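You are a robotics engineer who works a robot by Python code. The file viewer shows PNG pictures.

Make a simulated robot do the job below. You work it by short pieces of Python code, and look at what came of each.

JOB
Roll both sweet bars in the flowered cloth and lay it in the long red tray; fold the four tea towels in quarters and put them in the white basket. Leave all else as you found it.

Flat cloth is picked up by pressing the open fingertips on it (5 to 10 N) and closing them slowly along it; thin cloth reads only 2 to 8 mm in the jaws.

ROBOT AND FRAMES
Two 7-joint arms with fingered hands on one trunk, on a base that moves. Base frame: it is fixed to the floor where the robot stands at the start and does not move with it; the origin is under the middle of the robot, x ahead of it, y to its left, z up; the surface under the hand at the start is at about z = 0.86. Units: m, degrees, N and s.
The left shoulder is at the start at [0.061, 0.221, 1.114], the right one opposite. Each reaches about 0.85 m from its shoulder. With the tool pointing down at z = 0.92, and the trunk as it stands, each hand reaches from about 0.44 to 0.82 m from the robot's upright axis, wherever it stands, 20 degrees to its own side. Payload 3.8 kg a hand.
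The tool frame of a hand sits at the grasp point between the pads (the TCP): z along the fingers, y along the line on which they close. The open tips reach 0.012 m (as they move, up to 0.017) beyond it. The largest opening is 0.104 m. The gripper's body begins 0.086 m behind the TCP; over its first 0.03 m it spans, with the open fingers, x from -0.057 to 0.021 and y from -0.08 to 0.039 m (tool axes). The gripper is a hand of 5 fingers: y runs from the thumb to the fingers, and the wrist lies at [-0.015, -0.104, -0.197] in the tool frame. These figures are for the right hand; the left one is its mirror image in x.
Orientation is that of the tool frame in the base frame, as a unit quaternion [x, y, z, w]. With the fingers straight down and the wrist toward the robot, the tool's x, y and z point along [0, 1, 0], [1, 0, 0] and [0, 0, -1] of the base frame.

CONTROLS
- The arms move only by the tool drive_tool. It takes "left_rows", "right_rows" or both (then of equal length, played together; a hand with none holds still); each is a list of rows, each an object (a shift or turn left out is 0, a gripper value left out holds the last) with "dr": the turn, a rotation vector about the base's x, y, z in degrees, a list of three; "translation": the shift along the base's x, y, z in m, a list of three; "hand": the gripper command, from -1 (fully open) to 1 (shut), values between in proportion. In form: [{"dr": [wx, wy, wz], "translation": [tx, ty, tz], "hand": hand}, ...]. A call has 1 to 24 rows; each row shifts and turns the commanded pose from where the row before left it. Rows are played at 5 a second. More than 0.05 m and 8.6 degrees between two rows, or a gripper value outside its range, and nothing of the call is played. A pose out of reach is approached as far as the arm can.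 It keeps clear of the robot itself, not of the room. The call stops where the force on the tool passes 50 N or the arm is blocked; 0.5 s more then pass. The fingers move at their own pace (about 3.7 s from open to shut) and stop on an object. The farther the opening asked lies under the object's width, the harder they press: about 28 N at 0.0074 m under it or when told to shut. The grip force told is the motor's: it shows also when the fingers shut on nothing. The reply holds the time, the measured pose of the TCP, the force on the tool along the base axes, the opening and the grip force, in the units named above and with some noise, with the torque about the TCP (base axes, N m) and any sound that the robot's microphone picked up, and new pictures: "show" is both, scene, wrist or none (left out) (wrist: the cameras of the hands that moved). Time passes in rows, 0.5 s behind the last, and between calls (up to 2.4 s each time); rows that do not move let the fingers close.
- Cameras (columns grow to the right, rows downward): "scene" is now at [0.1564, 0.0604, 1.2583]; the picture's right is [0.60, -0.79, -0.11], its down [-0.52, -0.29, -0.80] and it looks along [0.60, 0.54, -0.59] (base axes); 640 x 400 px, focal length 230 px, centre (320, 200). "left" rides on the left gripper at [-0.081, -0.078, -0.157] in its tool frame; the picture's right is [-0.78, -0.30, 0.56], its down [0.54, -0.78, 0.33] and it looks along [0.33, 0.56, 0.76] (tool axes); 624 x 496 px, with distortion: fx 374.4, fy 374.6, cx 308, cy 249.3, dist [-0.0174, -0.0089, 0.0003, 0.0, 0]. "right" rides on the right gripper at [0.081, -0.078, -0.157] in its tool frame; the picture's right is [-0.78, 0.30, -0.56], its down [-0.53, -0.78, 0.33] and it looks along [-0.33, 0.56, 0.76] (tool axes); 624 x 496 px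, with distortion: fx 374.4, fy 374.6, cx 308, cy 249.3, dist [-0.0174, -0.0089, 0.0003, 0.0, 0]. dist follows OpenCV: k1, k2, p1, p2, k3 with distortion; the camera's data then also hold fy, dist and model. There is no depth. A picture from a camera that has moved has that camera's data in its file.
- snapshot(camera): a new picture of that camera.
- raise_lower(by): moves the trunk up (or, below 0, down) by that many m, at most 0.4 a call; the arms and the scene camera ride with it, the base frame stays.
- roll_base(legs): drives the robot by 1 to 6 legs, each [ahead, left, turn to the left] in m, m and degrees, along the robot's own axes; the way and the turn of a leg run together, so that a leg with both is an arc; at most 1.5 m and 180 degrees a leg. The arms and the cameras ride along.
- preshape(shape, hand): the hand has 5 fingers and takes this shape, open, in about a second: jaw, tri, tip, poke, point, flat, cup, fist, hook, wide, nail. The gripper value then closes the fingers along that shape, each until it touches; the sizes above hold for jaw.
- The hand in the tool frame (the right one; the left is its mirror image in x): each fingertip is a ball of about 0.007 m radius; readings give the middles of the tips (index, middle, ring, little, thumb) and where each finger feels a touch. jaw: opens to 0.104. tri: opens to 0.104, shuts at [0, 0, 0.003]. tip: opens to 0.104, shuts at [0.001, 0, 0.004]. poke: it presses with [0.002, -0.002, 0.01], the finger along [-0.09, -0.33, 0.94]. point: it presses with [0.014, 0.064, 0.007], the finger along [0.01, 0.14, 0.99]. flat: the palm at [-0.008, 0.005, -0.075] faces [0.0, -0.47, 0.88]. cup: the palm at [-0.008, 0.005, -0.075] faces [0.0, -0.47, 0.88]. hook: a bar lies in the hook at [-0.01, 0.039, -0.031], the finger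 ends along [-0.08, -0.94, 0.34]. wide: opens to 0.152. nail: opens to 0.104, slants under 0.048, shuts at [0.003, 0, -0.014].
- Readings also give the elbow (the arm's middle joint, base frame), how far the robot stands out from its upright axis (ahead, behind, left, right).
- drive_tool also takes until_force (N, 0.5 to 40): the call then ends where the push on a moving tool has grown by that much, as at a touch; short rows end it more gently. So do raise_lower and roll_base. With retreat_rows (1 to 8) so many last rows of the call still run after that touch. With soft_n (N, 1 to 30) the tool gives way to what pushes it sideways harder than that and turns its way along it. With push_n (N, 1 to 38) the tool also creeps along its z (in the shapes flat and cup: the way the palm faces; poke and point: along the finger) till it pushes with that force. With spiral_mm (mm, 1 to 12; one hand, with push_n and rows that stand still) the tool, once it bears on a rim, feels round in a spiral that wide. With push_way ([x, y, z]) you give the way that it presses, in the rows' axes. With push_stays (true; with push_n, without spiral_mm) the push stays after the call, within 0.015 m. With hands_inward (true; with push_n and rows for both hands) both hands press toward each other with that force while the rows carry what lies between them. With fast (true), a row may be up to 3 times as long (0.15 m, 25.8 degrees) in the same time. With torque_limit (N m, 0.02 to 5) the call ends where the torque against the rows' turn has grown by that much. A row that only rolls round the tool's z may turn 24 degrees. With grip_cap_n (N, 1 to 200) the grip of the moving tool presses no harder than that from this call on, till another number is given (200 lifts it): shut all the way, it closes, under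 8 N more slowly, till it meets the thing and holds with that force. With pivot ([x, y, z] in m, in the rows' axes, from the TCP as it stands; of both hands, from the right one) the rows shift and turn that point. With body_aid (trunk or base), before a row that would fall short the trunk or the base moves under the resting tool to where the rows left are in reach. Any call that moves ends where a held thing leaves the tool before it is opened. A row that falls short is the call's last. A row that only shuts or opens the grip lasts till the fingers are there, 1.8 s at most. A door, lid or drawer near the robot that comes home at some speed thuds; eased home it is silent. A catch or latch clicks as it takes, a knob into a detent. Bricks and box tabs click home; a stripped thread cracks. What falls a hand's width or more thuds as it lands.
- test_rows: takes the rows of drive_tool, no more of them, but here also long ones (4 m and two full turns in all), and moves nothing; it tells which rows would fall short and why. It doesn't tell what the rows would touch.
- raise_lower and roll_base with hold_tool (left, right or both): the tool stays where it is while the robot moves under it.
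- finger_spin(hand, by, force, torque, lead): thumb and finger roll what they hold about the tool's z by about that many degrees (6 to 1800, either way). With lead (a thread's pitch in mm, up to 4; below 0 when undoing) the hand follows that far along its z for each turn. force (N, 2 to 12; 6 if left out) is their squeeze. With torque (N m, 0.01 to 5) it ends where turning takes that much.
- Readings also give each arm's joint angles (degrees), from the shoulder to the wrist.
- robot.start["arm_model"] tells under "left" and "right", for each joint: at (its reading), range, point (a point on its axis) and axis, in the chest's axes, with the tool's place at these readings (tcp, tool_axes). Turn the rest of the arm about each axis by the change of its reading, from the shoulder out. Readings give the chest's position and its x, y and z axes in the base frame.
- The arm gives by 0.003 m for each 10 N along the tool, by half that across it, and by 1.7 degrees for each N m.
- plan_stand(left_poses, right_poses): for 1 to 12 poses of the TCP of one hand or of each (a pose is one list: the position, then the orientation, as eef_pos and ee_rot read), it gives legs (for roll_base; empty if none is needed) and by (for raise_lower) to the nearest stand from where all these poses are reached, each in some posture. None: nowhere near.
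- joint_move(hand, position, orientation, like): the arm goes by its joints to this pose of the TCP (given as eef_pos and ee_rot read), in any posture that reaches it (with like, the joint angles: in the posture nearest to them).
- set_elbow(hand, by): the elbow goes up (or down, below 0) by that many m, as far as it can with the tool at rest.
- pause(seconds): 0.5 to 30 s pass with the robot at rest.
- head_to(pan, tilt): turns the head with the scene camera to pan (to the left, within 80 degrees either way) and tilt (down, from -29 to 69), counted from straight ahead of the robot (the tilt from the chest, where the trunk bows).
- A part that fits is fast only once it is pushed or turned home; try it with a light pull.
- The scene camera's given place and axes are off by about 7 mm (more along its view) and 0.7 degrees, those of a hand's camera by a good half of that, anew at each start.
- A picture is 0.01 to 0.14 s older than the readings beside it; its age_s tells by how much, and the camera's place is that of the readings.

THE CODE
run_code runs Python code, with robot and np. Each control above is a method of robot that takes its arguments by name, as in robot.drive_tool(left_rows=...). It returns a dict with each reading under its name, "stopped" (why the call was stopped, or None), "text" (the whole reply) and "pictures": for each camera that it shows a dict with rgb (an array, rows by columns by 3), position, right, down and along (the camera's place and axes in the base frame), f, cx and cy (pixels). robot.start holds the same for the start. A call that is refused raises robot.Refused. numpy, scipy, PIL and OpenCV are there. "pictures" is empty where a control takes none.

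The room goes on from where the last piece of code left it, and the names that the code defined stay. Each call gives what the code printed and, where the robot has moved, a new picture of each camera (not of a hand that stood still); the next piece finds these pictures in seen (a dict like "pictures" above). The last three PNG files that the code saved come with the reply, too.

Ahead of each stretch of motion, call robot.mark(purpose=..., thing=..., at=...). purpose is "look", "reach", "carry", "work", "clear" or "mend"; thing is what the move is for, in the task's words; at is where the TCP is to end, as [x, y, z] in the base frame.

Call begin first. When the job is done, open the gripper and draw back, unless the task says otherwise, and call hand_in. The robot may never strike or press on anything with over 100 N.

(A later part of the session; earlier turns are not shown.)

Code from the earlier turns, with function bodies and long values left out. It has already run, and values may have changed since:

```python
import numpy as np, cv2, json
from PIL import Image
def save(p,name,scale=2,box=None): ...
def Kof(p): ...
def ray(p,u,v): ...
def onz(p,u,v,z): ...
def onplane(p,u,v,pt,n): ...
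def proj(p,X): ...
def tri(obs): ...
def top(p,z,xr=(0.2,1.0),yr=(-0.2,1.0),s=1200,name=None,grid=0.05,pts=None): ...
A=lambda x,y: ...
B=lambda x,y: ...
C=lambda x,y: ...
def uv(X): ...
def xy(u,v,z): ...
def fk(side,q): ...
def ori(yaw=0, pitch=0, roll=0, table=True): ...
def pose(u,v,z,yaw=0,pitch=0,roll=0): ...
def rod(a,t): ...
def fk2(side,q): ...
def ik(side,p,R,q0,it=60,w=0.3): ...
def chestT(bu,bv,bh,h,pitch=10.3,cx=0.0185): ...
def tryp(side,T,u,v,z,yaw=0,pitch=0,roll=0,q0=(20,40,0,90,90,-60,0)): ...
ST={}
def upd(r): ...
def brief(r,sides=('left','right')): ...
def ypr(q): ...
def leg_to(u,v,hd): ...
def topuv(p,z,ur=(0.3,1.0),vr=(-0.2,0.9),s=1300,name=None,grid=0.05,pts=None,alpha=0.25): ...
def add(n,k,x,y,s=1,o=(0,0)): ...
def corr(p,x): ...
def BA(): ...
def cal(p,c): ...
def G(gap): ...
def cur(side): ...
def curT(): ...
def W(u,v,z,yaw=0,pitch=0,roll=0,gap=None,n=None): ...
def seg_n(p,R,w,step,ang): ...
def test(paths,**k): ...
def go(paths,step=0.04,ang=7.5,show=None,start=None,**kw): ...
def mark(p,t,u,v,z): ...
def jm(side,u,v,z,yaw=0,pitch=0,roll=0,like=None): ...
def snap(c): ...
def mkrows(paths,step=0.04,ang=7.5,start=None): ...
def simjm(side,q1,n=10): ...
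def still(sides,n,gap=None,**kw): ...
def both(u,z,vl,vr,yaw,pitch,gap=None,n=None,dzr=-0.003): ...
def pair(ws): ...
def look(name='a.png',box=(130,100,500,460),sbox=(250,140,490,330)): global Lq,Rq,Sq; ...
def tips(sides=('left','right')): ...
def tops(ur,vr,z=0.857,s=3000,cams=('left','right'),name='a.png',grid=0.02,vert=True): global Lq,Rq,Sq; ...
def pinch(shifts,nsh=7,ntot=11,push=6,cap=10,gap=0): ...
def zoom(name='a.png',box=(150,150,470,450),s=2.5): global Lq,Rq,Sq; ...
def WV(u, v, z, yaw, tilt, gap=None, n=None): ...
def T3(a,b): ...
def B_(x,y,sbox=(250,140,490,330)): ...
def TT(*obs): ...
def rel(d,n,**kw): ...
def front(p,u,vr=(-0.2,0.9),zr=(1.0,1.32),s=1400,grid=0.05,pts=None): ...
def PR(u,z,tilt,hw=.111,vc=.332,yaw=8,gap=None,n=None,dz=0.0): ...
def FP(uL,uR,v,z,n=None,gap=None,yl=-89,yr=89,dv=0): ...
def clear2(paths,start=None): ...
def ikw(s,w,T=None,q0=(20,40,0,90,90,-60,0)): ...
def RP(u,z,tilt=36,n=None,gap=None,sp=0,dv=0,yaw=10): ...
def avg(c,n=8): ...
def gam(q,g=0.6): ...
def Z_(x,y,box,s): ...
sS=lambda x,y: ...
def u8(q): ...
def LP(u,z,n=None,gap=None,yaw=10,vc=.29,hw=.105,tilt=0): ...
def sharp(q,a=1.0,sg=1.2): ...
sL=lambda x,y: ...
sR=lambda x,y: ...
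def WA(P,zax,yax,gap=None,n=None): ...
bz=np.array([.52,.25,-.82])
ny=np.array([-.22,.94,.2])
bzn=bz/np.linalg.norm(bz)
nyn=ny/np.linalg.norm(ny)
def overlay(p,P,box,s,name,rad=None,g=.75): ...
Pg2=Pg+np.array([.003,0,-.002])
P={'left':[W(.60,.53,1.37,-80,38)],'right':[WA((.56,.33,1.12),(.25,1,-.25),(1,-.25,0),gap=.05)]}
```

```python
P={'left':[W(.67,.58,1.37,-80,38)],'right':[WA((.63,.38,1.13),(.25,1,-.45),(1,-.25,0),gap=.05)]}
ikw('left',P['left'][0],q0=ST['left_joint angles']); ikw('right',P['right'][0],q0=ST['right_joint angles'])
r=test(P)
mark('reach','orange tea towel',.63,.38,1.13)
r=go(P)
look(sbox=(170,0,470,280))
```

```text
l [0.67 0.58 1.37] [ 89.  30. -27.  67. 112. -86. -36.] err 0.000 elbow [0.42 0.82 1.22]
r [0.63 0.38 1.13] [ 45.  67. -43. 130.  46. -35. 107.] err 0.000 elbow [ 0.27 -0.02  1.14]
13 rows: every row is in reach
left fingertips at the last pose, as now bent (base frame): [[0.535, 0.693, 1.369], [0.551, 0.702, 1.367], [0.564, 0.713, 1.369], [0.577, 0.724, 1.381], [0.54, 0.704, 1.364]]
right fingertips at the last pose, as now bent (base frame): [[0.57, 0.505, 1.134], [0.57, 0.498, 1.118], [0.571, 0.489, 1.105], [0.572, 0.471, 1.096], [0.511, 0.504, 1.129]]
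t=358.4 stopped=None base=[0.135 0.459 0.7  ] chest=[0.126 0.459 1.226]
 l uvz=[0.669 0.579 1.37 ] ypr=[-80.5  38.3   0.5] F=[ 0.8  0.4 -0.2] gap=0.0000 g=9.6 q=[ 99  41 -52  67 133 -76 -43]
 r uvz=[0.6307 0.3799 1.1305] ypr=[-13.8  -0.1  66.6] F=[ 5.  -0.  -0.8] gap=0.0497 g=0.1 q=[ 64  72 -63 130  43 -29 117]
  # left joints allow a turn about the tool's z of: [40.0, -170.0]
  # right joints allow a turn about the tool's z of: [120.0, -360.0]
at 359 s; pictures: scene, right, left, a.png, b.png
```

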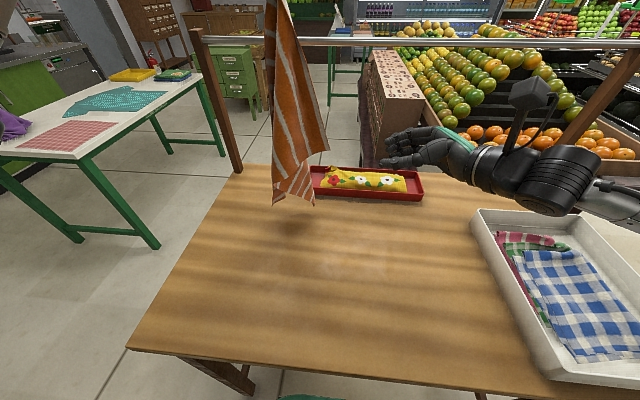

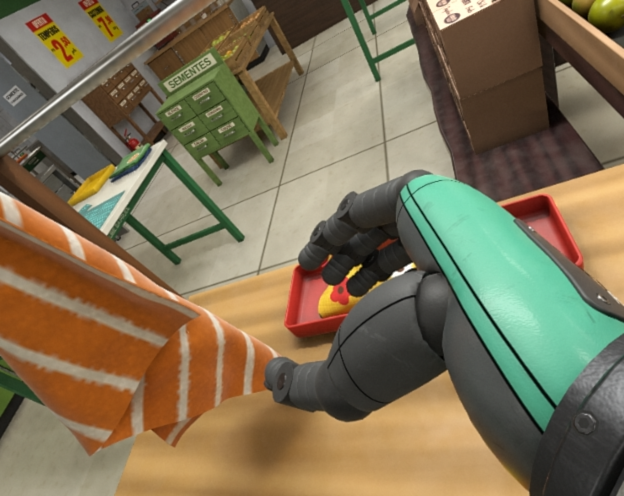

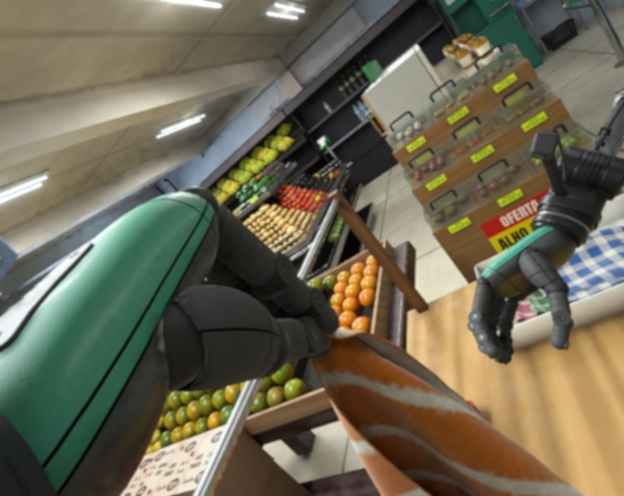

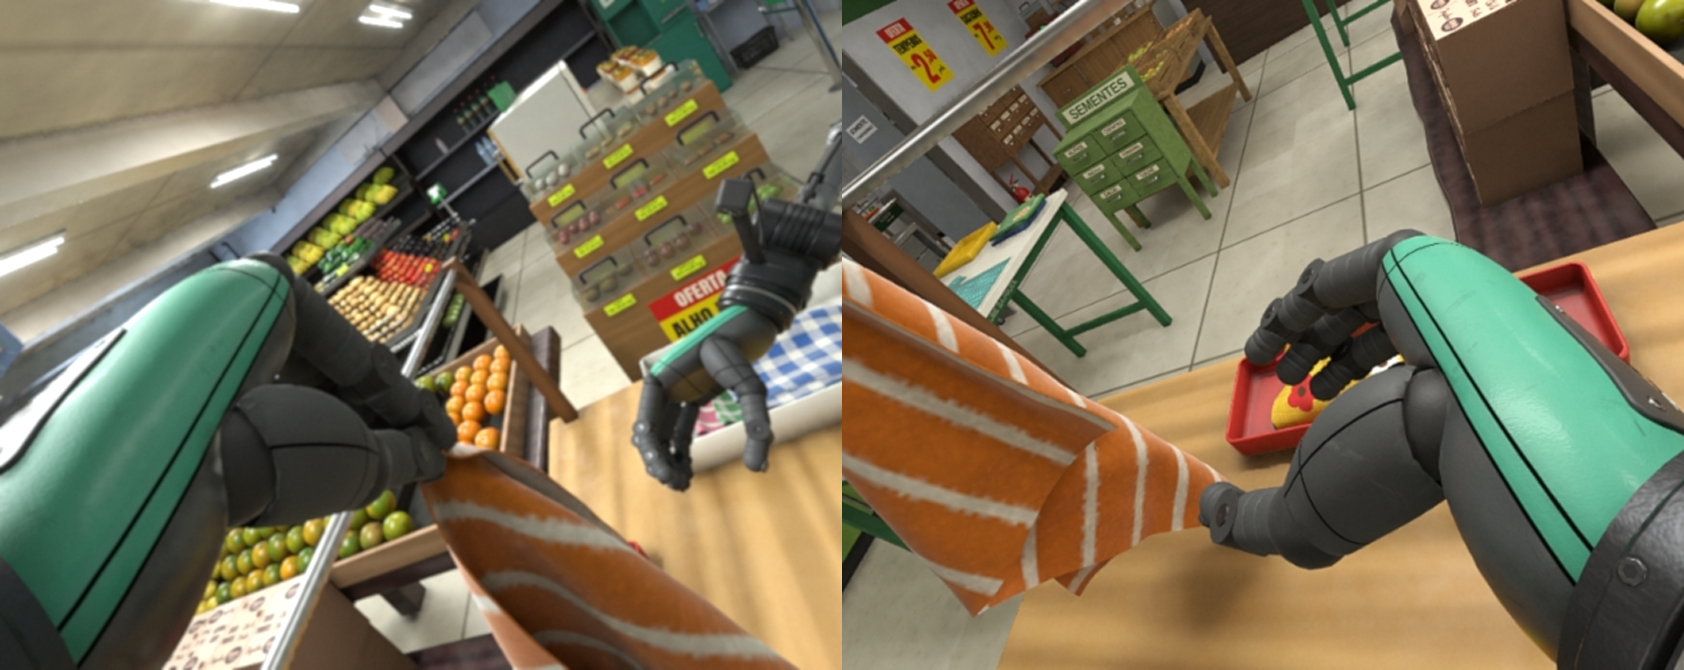

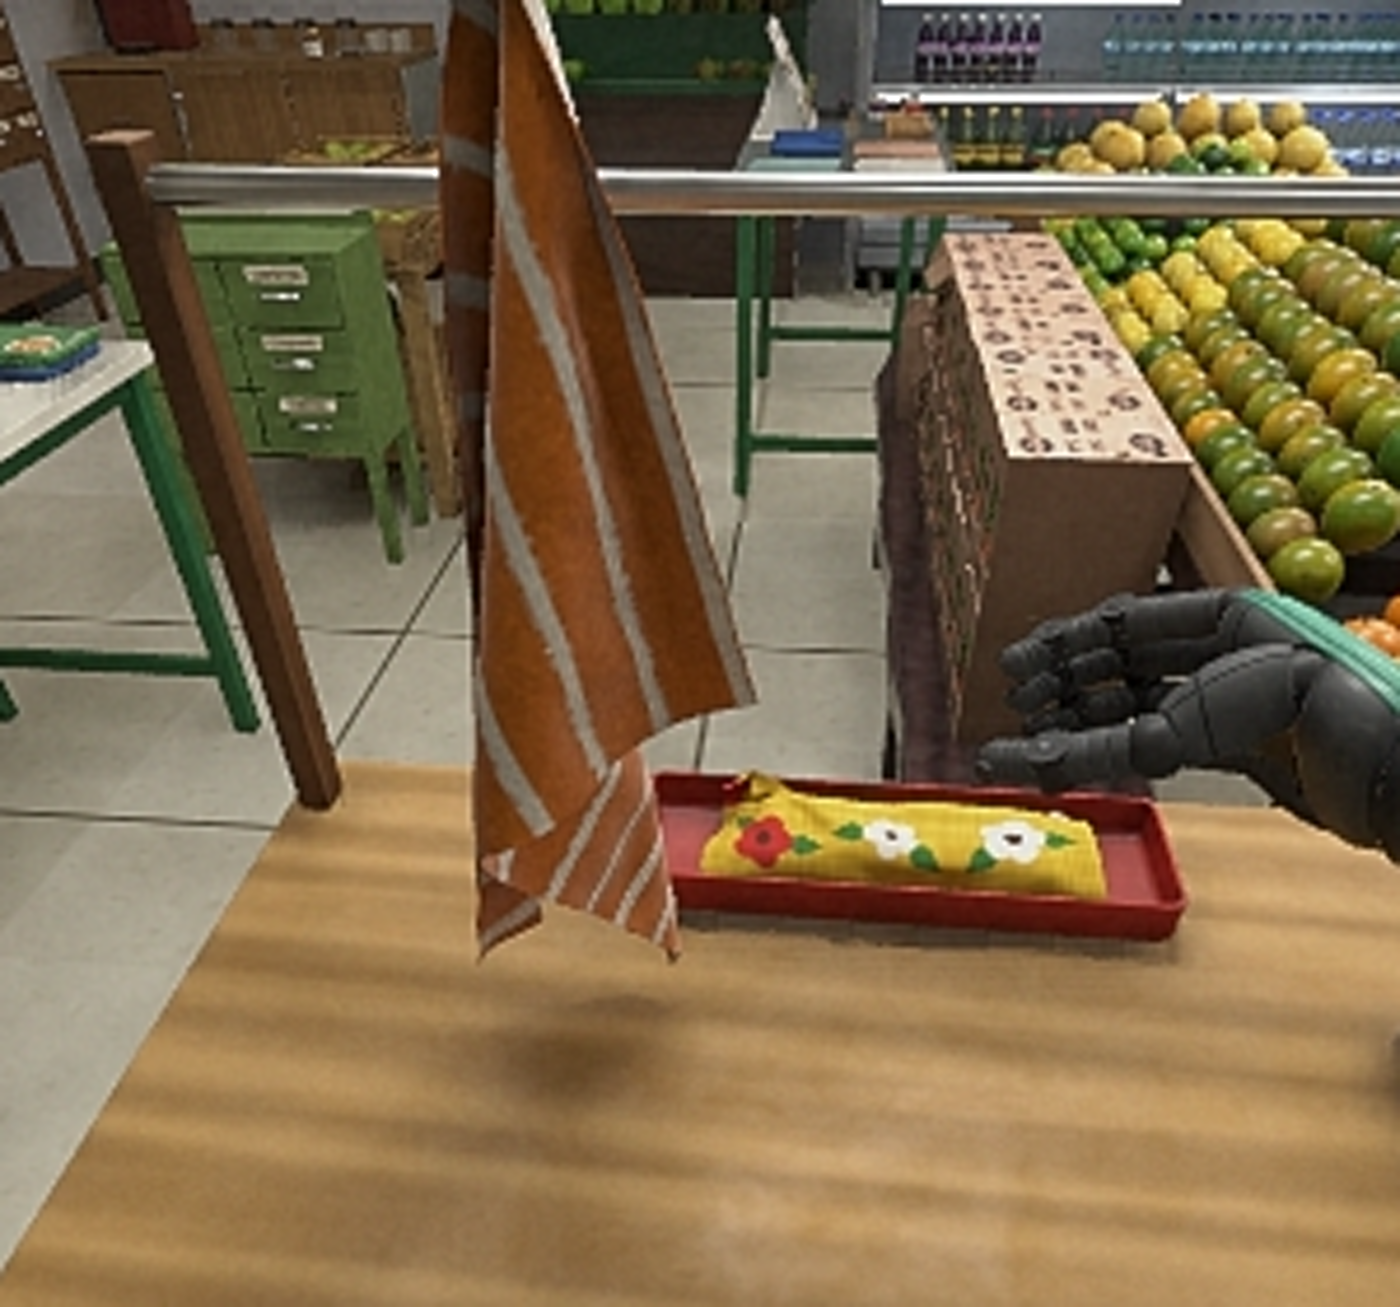

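```python
S0=snap('scene');R0_=snap('right')
Sa=avg('scene',6);Ra=avg('right',6); R1_=snap('right')
print(np.abs(np.asarray(R0_['rgb'],float)-np.asarray(R1_['rgb'],float))[280:400,100:220].mean())
save(gam(sharp(Sa,.5),.6),'a.png',12,(265,90,345,185))
save(gam(sharp(Ra,.5),.7),'b.png',6,(20,230,250,460))
```

```text
5.212638888888889
at 362 s; pictures: a.png, b.png
```

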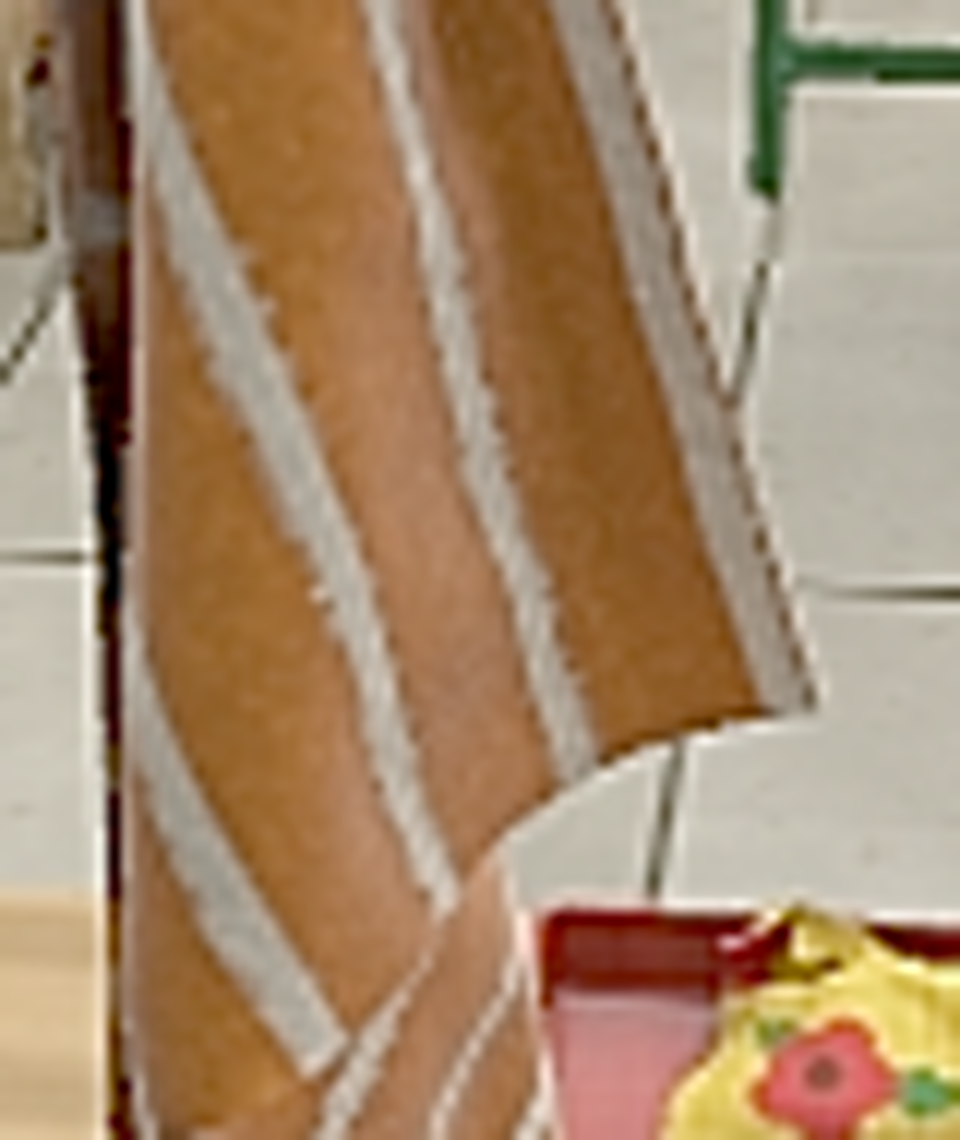

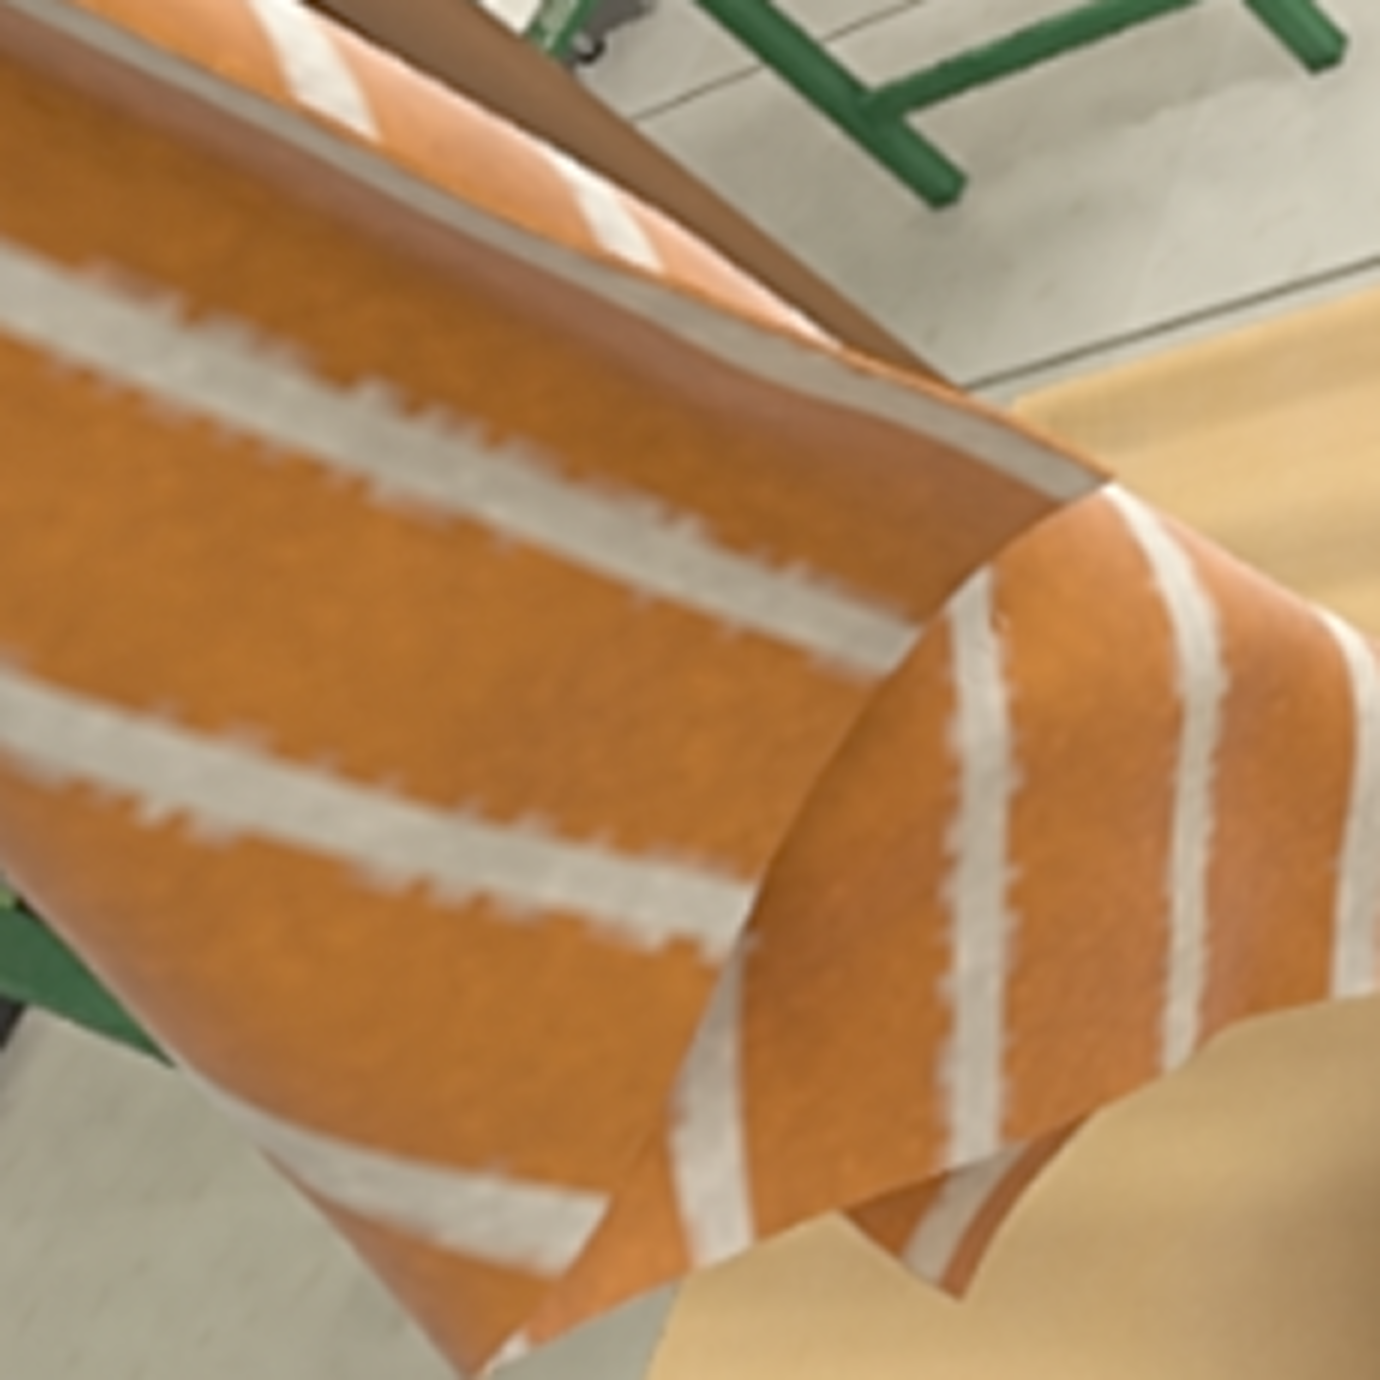

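```python
sS=lambda x,y:(Sa,*Z_(x,y,(265,90),12)); sR=lambda x,y:(Ra,*Z_(x,y,(20,230),6))
Q={}
for nm,a,b in [('A',(818,708),(1116,478)),('s1 in',(762,712),(1068,503)),('s2',(578,772),(900,655)),('s3',(445,900),(740,922)),('s4',(330,1058),(588,1235))]:
    X,e=TT(sS(*a),sR(*b)); Q[nm]=X; print(nm,X,e)
# hem as the intersection of the two viewing planes
def plane(p,a,b):
    o,d1=ray(p,*a); o,d2=ray(p,*b); n=np.cross(d1,d2); return n/np.linalg.norm(n)
n1=plane(Sa,sS(818,708)[1:],sS(725,400)[1:]); n2=plane(Ra,sR(1116,478)[1:],sR(700,305)[1:])
h=uv(np.cross(n1,n2)); h=h/np.linalg.norm(h)*np.sign(h[2]); print('hem dir',h, 'len to B',np.linalg.norm(uv(cur('left')[0])-Q['A']))
e=Q['s2']-Q['A']; e/=np.linalg.norm(e); print('edge dir',e,h@e); nA=np.cross(h,e); nA/=np.linalg.norm(nA); print('normal',nA)
```

```text
A [0.6724 0.4861 1.1078] [0.0001, 0.0001]
s1 in [0.6721 0.4957 1.1063] [0.0004, 0.0004]
s2 [0.6599 0.5264 1.0999] [0.0006, 0.0006]
s3 [0.6282 0.5449 1.0944] [0.0004, 0.0004]
s4 [0.5928 0.5582 1.0884] [0.0001, 0.0001]
hem dir [-0.1227  0.2586  0.9582] len to B 0.27819452479118556
edge dir [-0.2912  0.9388 -0.184 ] 0.10217884724115656
normal [-0.9521 -0.3032 -0.0401]
at 362 s; pictures: none, as the robot has not moved
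```

```python
zA=np.array([-.12,.97,-.2]); zA/=np.linalg.norm(zA); yA=np.array([.98,.16,.08])
PA=Q['A']+0.019*h+0.013*np.array([-.1,.98,-.18])
print(PA)
P={'right':[WA(PA-0.045*zA,zA,yA,gap=.036),WA(PA,zA,yA,n=5)]}
mark('reach','orange tea towel',*PA)
r=test(P)
r=go(P)
R3=snap('right'); S3=snap('scene')
save(gam(R3,.7),'a.png',5,(170,200,420,430)); save(gam(S3,.6),'b.png',10,(280,100,400,190))
```

```text
[0.6688 0.5038 1.1237]
9 rows: every row is in reach
right fingertips at the last pose, as now bent (base frame): [[0.581, 0.644, 1.131], [0.584, 0.641, 1.114], [0.587, 0.635, 1.099], [0.595, 0.622, 1.086], [0.522, 0.621, 1.119]]
t=363.9 stopped=None base=[0.135 0.459 0.6  ] chest=[0.126 0.46  1.226]
 r uvz=[0.6684 0.5045 1.1234] ypr=[ 8.   5.1 78.2] F=[ 4.9  0.5 -1.3] gap=0.0373 g=0.1 q=[ 69  46 -73 102 110 -10  42]
  # right joints allow a turn about the tool's z of: [0.0, 0.0]
at 364 s; pictures: scene, right, a.png, b.png
```

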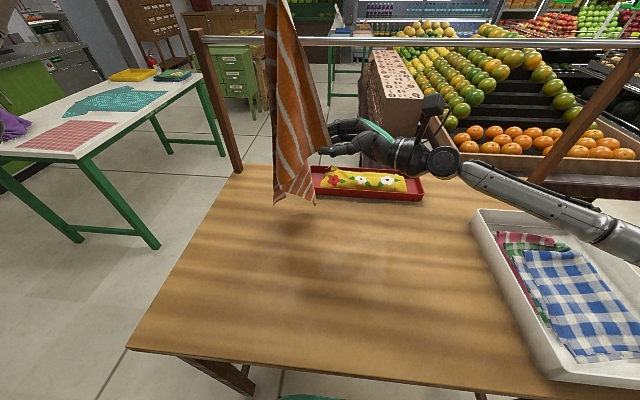

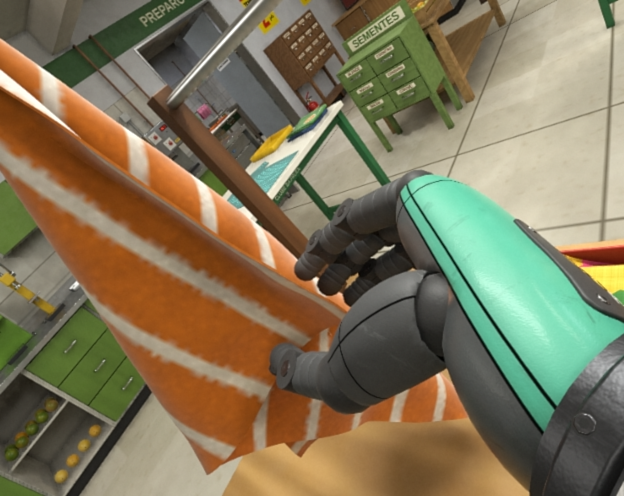

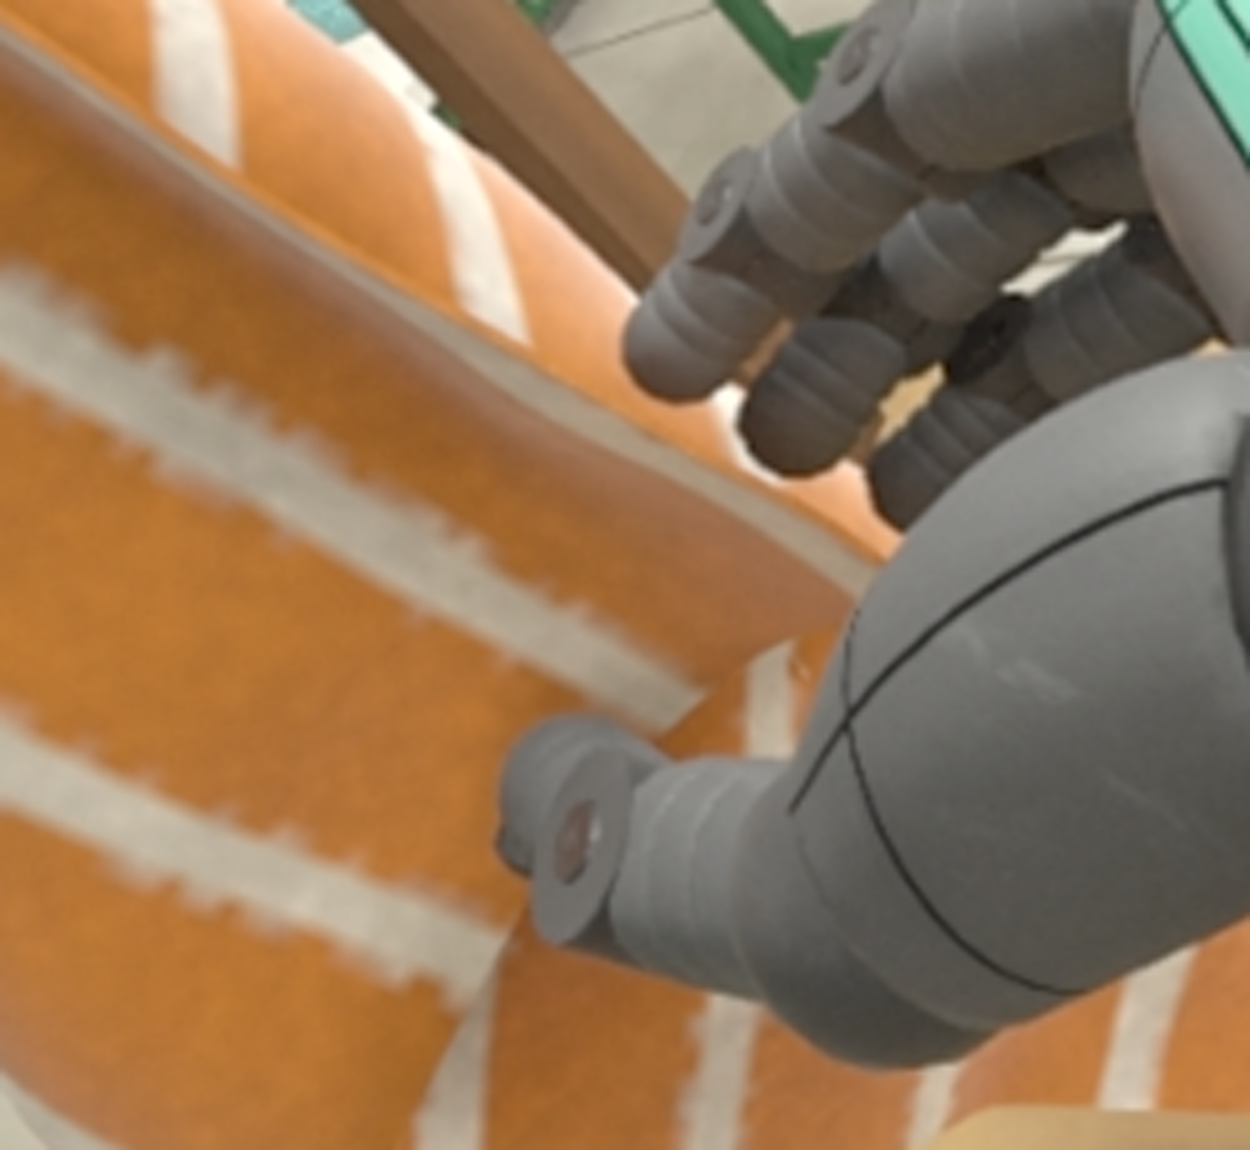

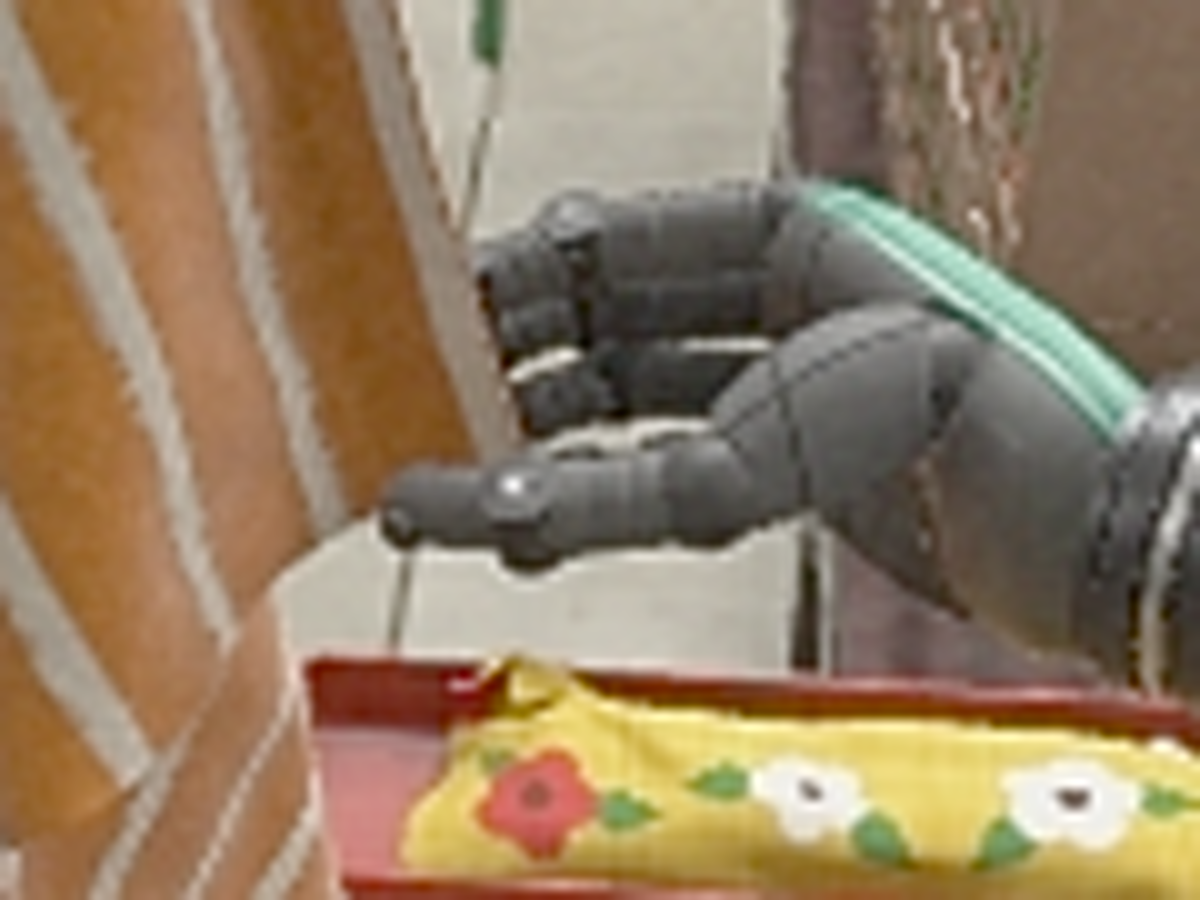

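```python
r=still(('right',),8,gap=0,grip_cap_n=10)
print(ST['right_fingertips'])
R3=snap('right'); save(gam(R3,.7),'a.png',5,(170,200,420,430))
print(np.linalg.norm(cur('left')[0]-cur('right')[0]))
P={'left':[WV(.70,.61,1.36,-45,30),WV(.735,.605,1.335,-10,25)],'right':[WA((.69,.42,1.22),(.1,.7,-.7),(1,0,.15)),WV(.735,.36,1.335,10,25)]}
clear2(P); r=test(P)
```

```text
t=367.7 stopped=None base=[0.135 0.459 0.7  ] chest=[0.126 0.459 1.226]
 r uvz=[0.6685 0.504  1.1233] ypr=[ 7.9  5.  78.2] F=[ 5.   0.7 -1.3] gap=0.0000 g=10.5 q=[ 69  46 -73 102 110 -10  42]
  # left_mean force: [0.77, 0.75, -0.34]
  # right_mean force: [4.87, 1.59, -1.34]
  # right joints allow a turn about the tool's z of: [0.0, 0.0]
[[0.0069, 0.0019, 0.0042], [-0.011, 0.0003, 0.0053], [-0.0267, 0.0004, 0.0], [-0.0423, 0.0024, -0.0117], [0.0007, -0.0099, 0.0039]]
0.25808049132005323
clearance [0.211 0.204 0.2   0.198 0.198 0.2   0.204 0.18  0.155 0.132 0.111 0.092 0.075 0.061]
14 rows: every row is in reach
left fingertips at the last pose, as now bent (base frame): [[0.601, 0.734, 1.331], [0.603, 0.752, 1.331], [0.596, 0.768, 1.336], [0.593, 0.783, 1.35], [0.596, 0.744, 1.33]]
right fingertips at the last pose, as now bent (base frame): [[0.648, 0.509, 1.331], [0.654, 0.492, 1.331], [0.657, 0.476, 1.336], [0.659, 0.462, 1.349], [0.641, 0.5, 1.327]]
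at 368 s; pictures: scene, right, a.png
```

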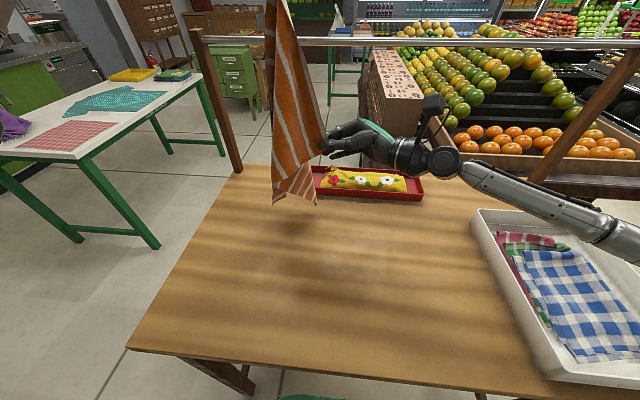

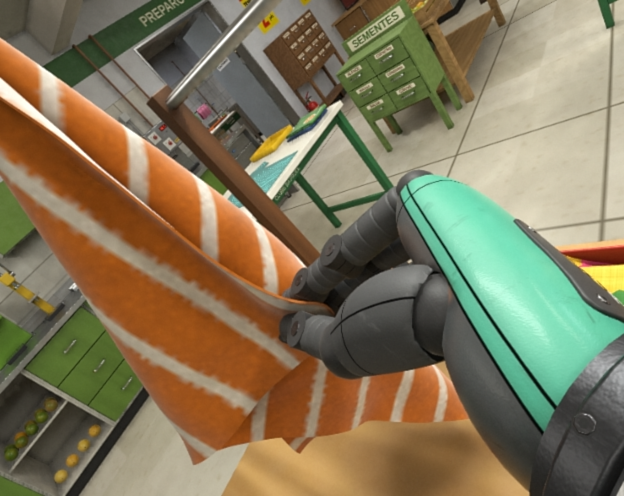

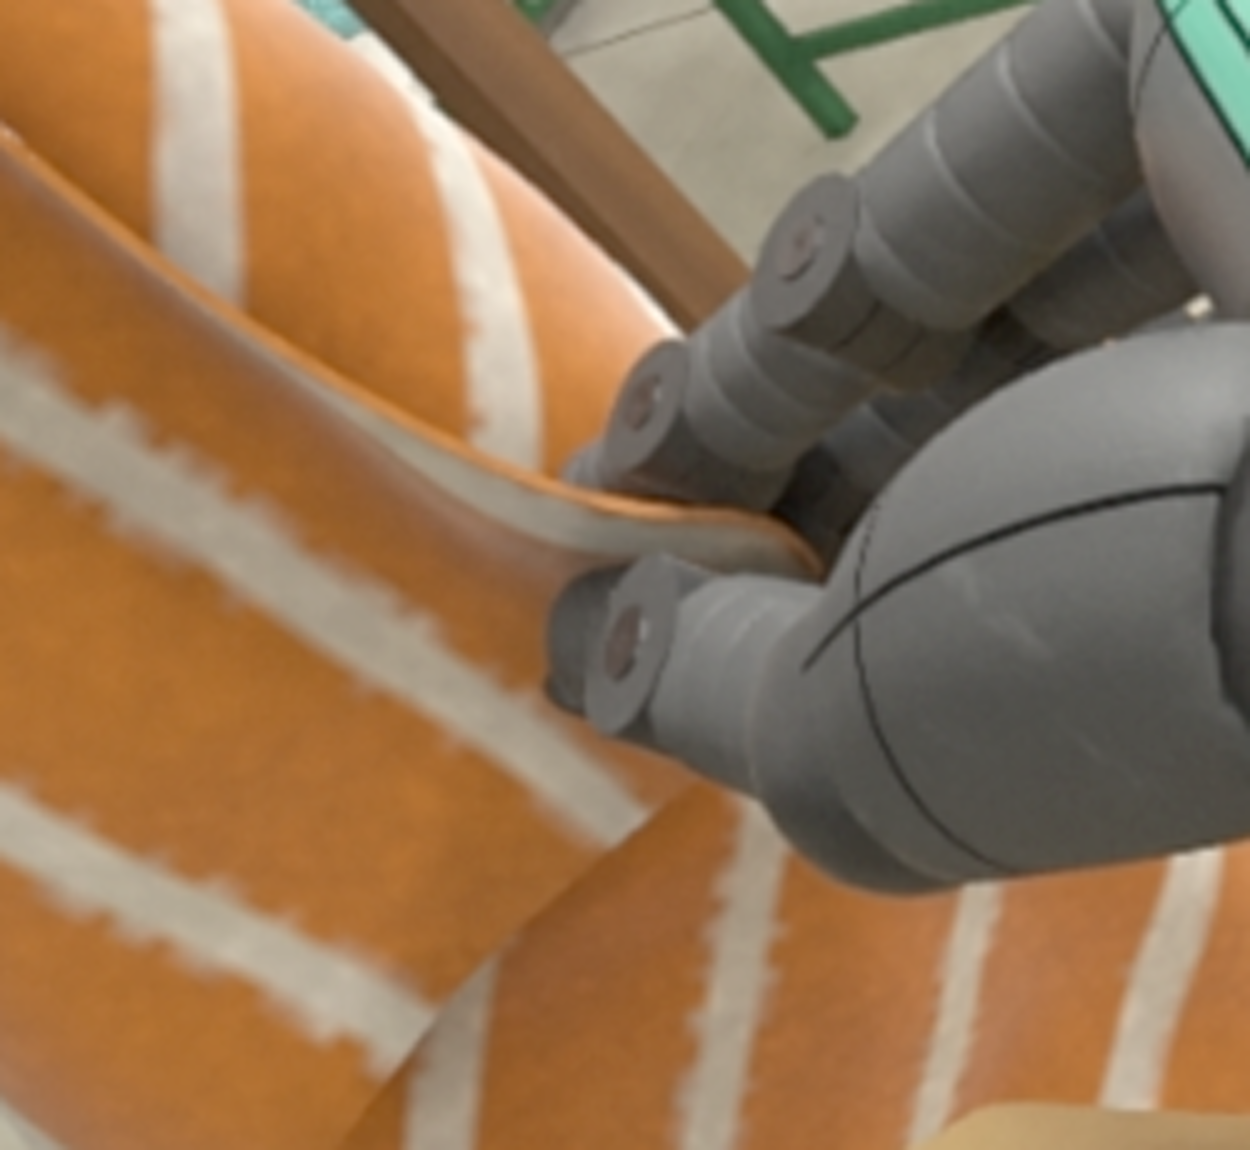

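```python
mark('work','orange tea towel',.735,.36,1.335)
r=go(P,step=0.03,ang=6)
look(sbox=(190,0,470,260))
```

```text
t=371.8 stopped=None base=[0.135 0.459 0.7  ] chest=[0.126 0.459 1.225]
 l uvz=[0.7349 0.6049 1.3352] ypr=[-10.8  24.5   4.2] F=[-0.2  0.1 -0.1] gap=0.0000 g=10.0 q=[119  44 -80  93  67 -71  41]
 r uvz=[0.7342 0.3605 1.3348] ypr=[11.1 24.4 -4.8] F=[ 0.6 -0.9  0.4] gap=0.0000 g=10.2 q=[132  38 -97  92  73 -65  49]
  # left joints allow a turn about the tool's z of: [100.0, -120.0]
  # right joints allow a turn about the tool's z of: [110.0, -100.0]
at 372 s; pictures: scene, right, left, a.png, b.png
```

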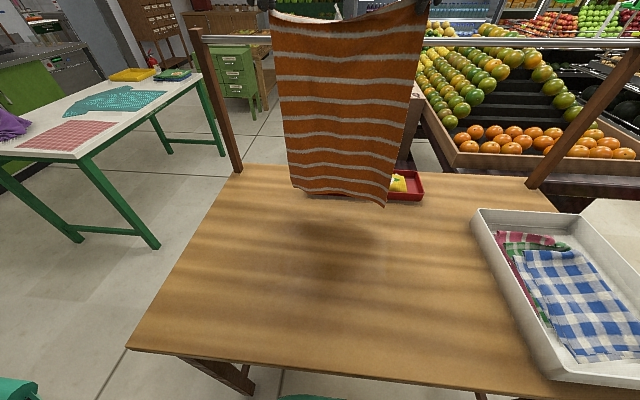

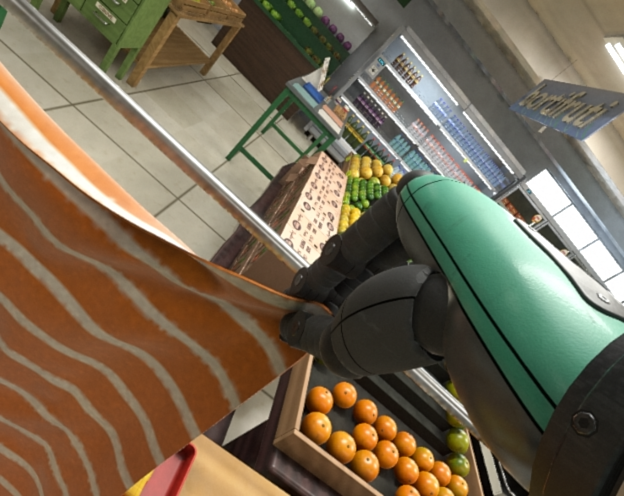

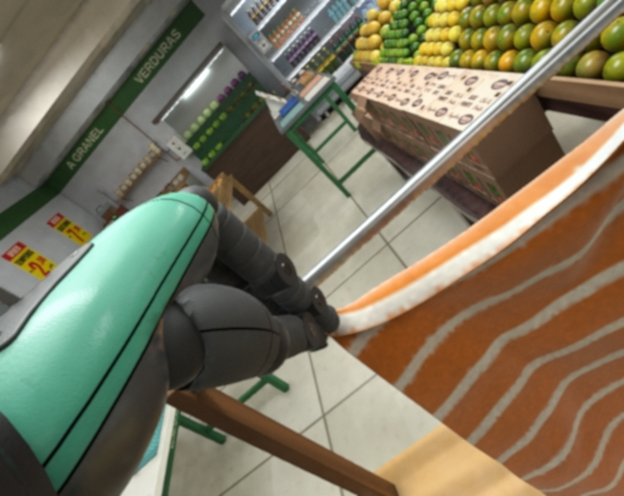

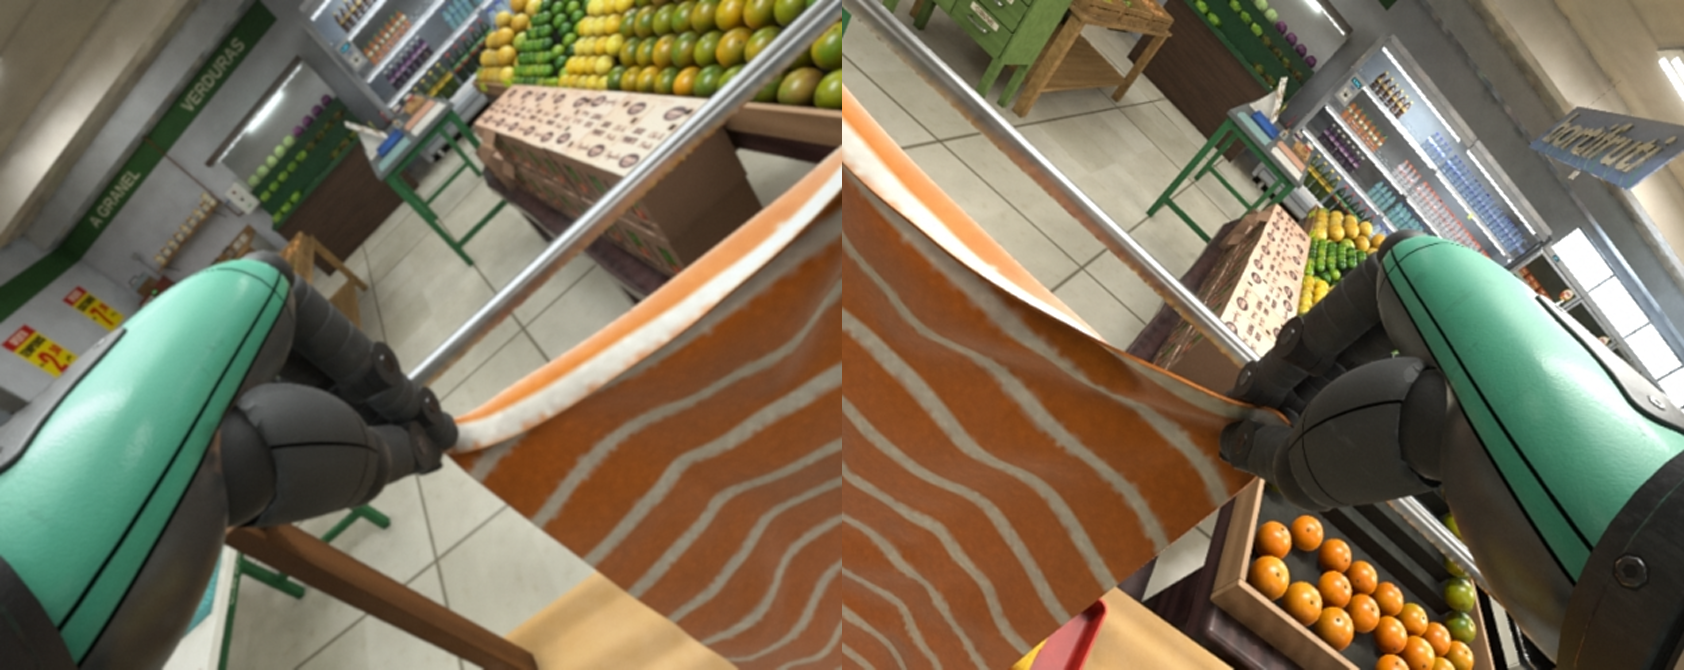

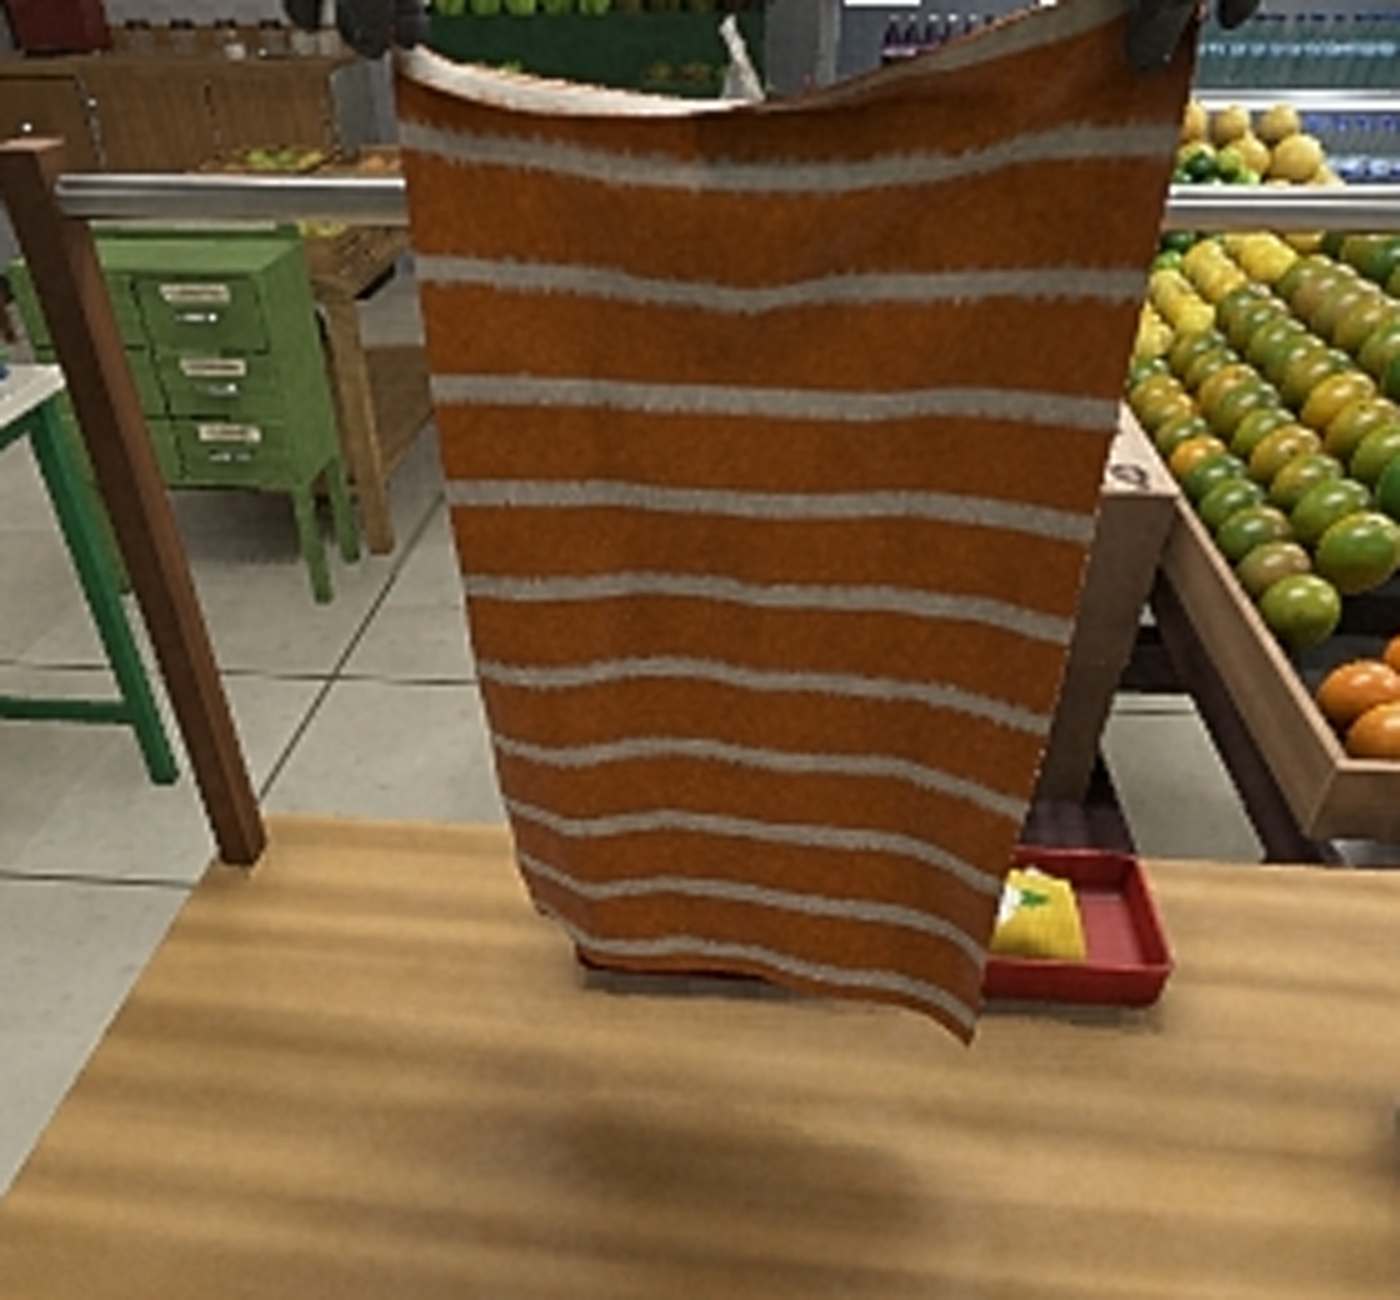

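```python
Sa=avg('scene',4);La=avg('left',4);Ra=avg('right',4)
print(ST['left_fingertips'])
save(gam(sharp(La),.55),'a.png',8,(260,260,420,400))
Image.fromarray(front(gam(Sa,.7),0.738,(0.3,0.68),(0.86,1.37),s=2400,grid=0.02,pts=tips())).save('b.png')
```

```text
[[-0.0074, 0.002, 0.0038], [0.0109, 0.0014, 0.0064], [0.027, -0.0009, -0.0005], [0.0434, 0.0026, -0.0116], [0.0025, -0.0007, 0.0032]]
at 375 s; pictures: a.png, b.png
```

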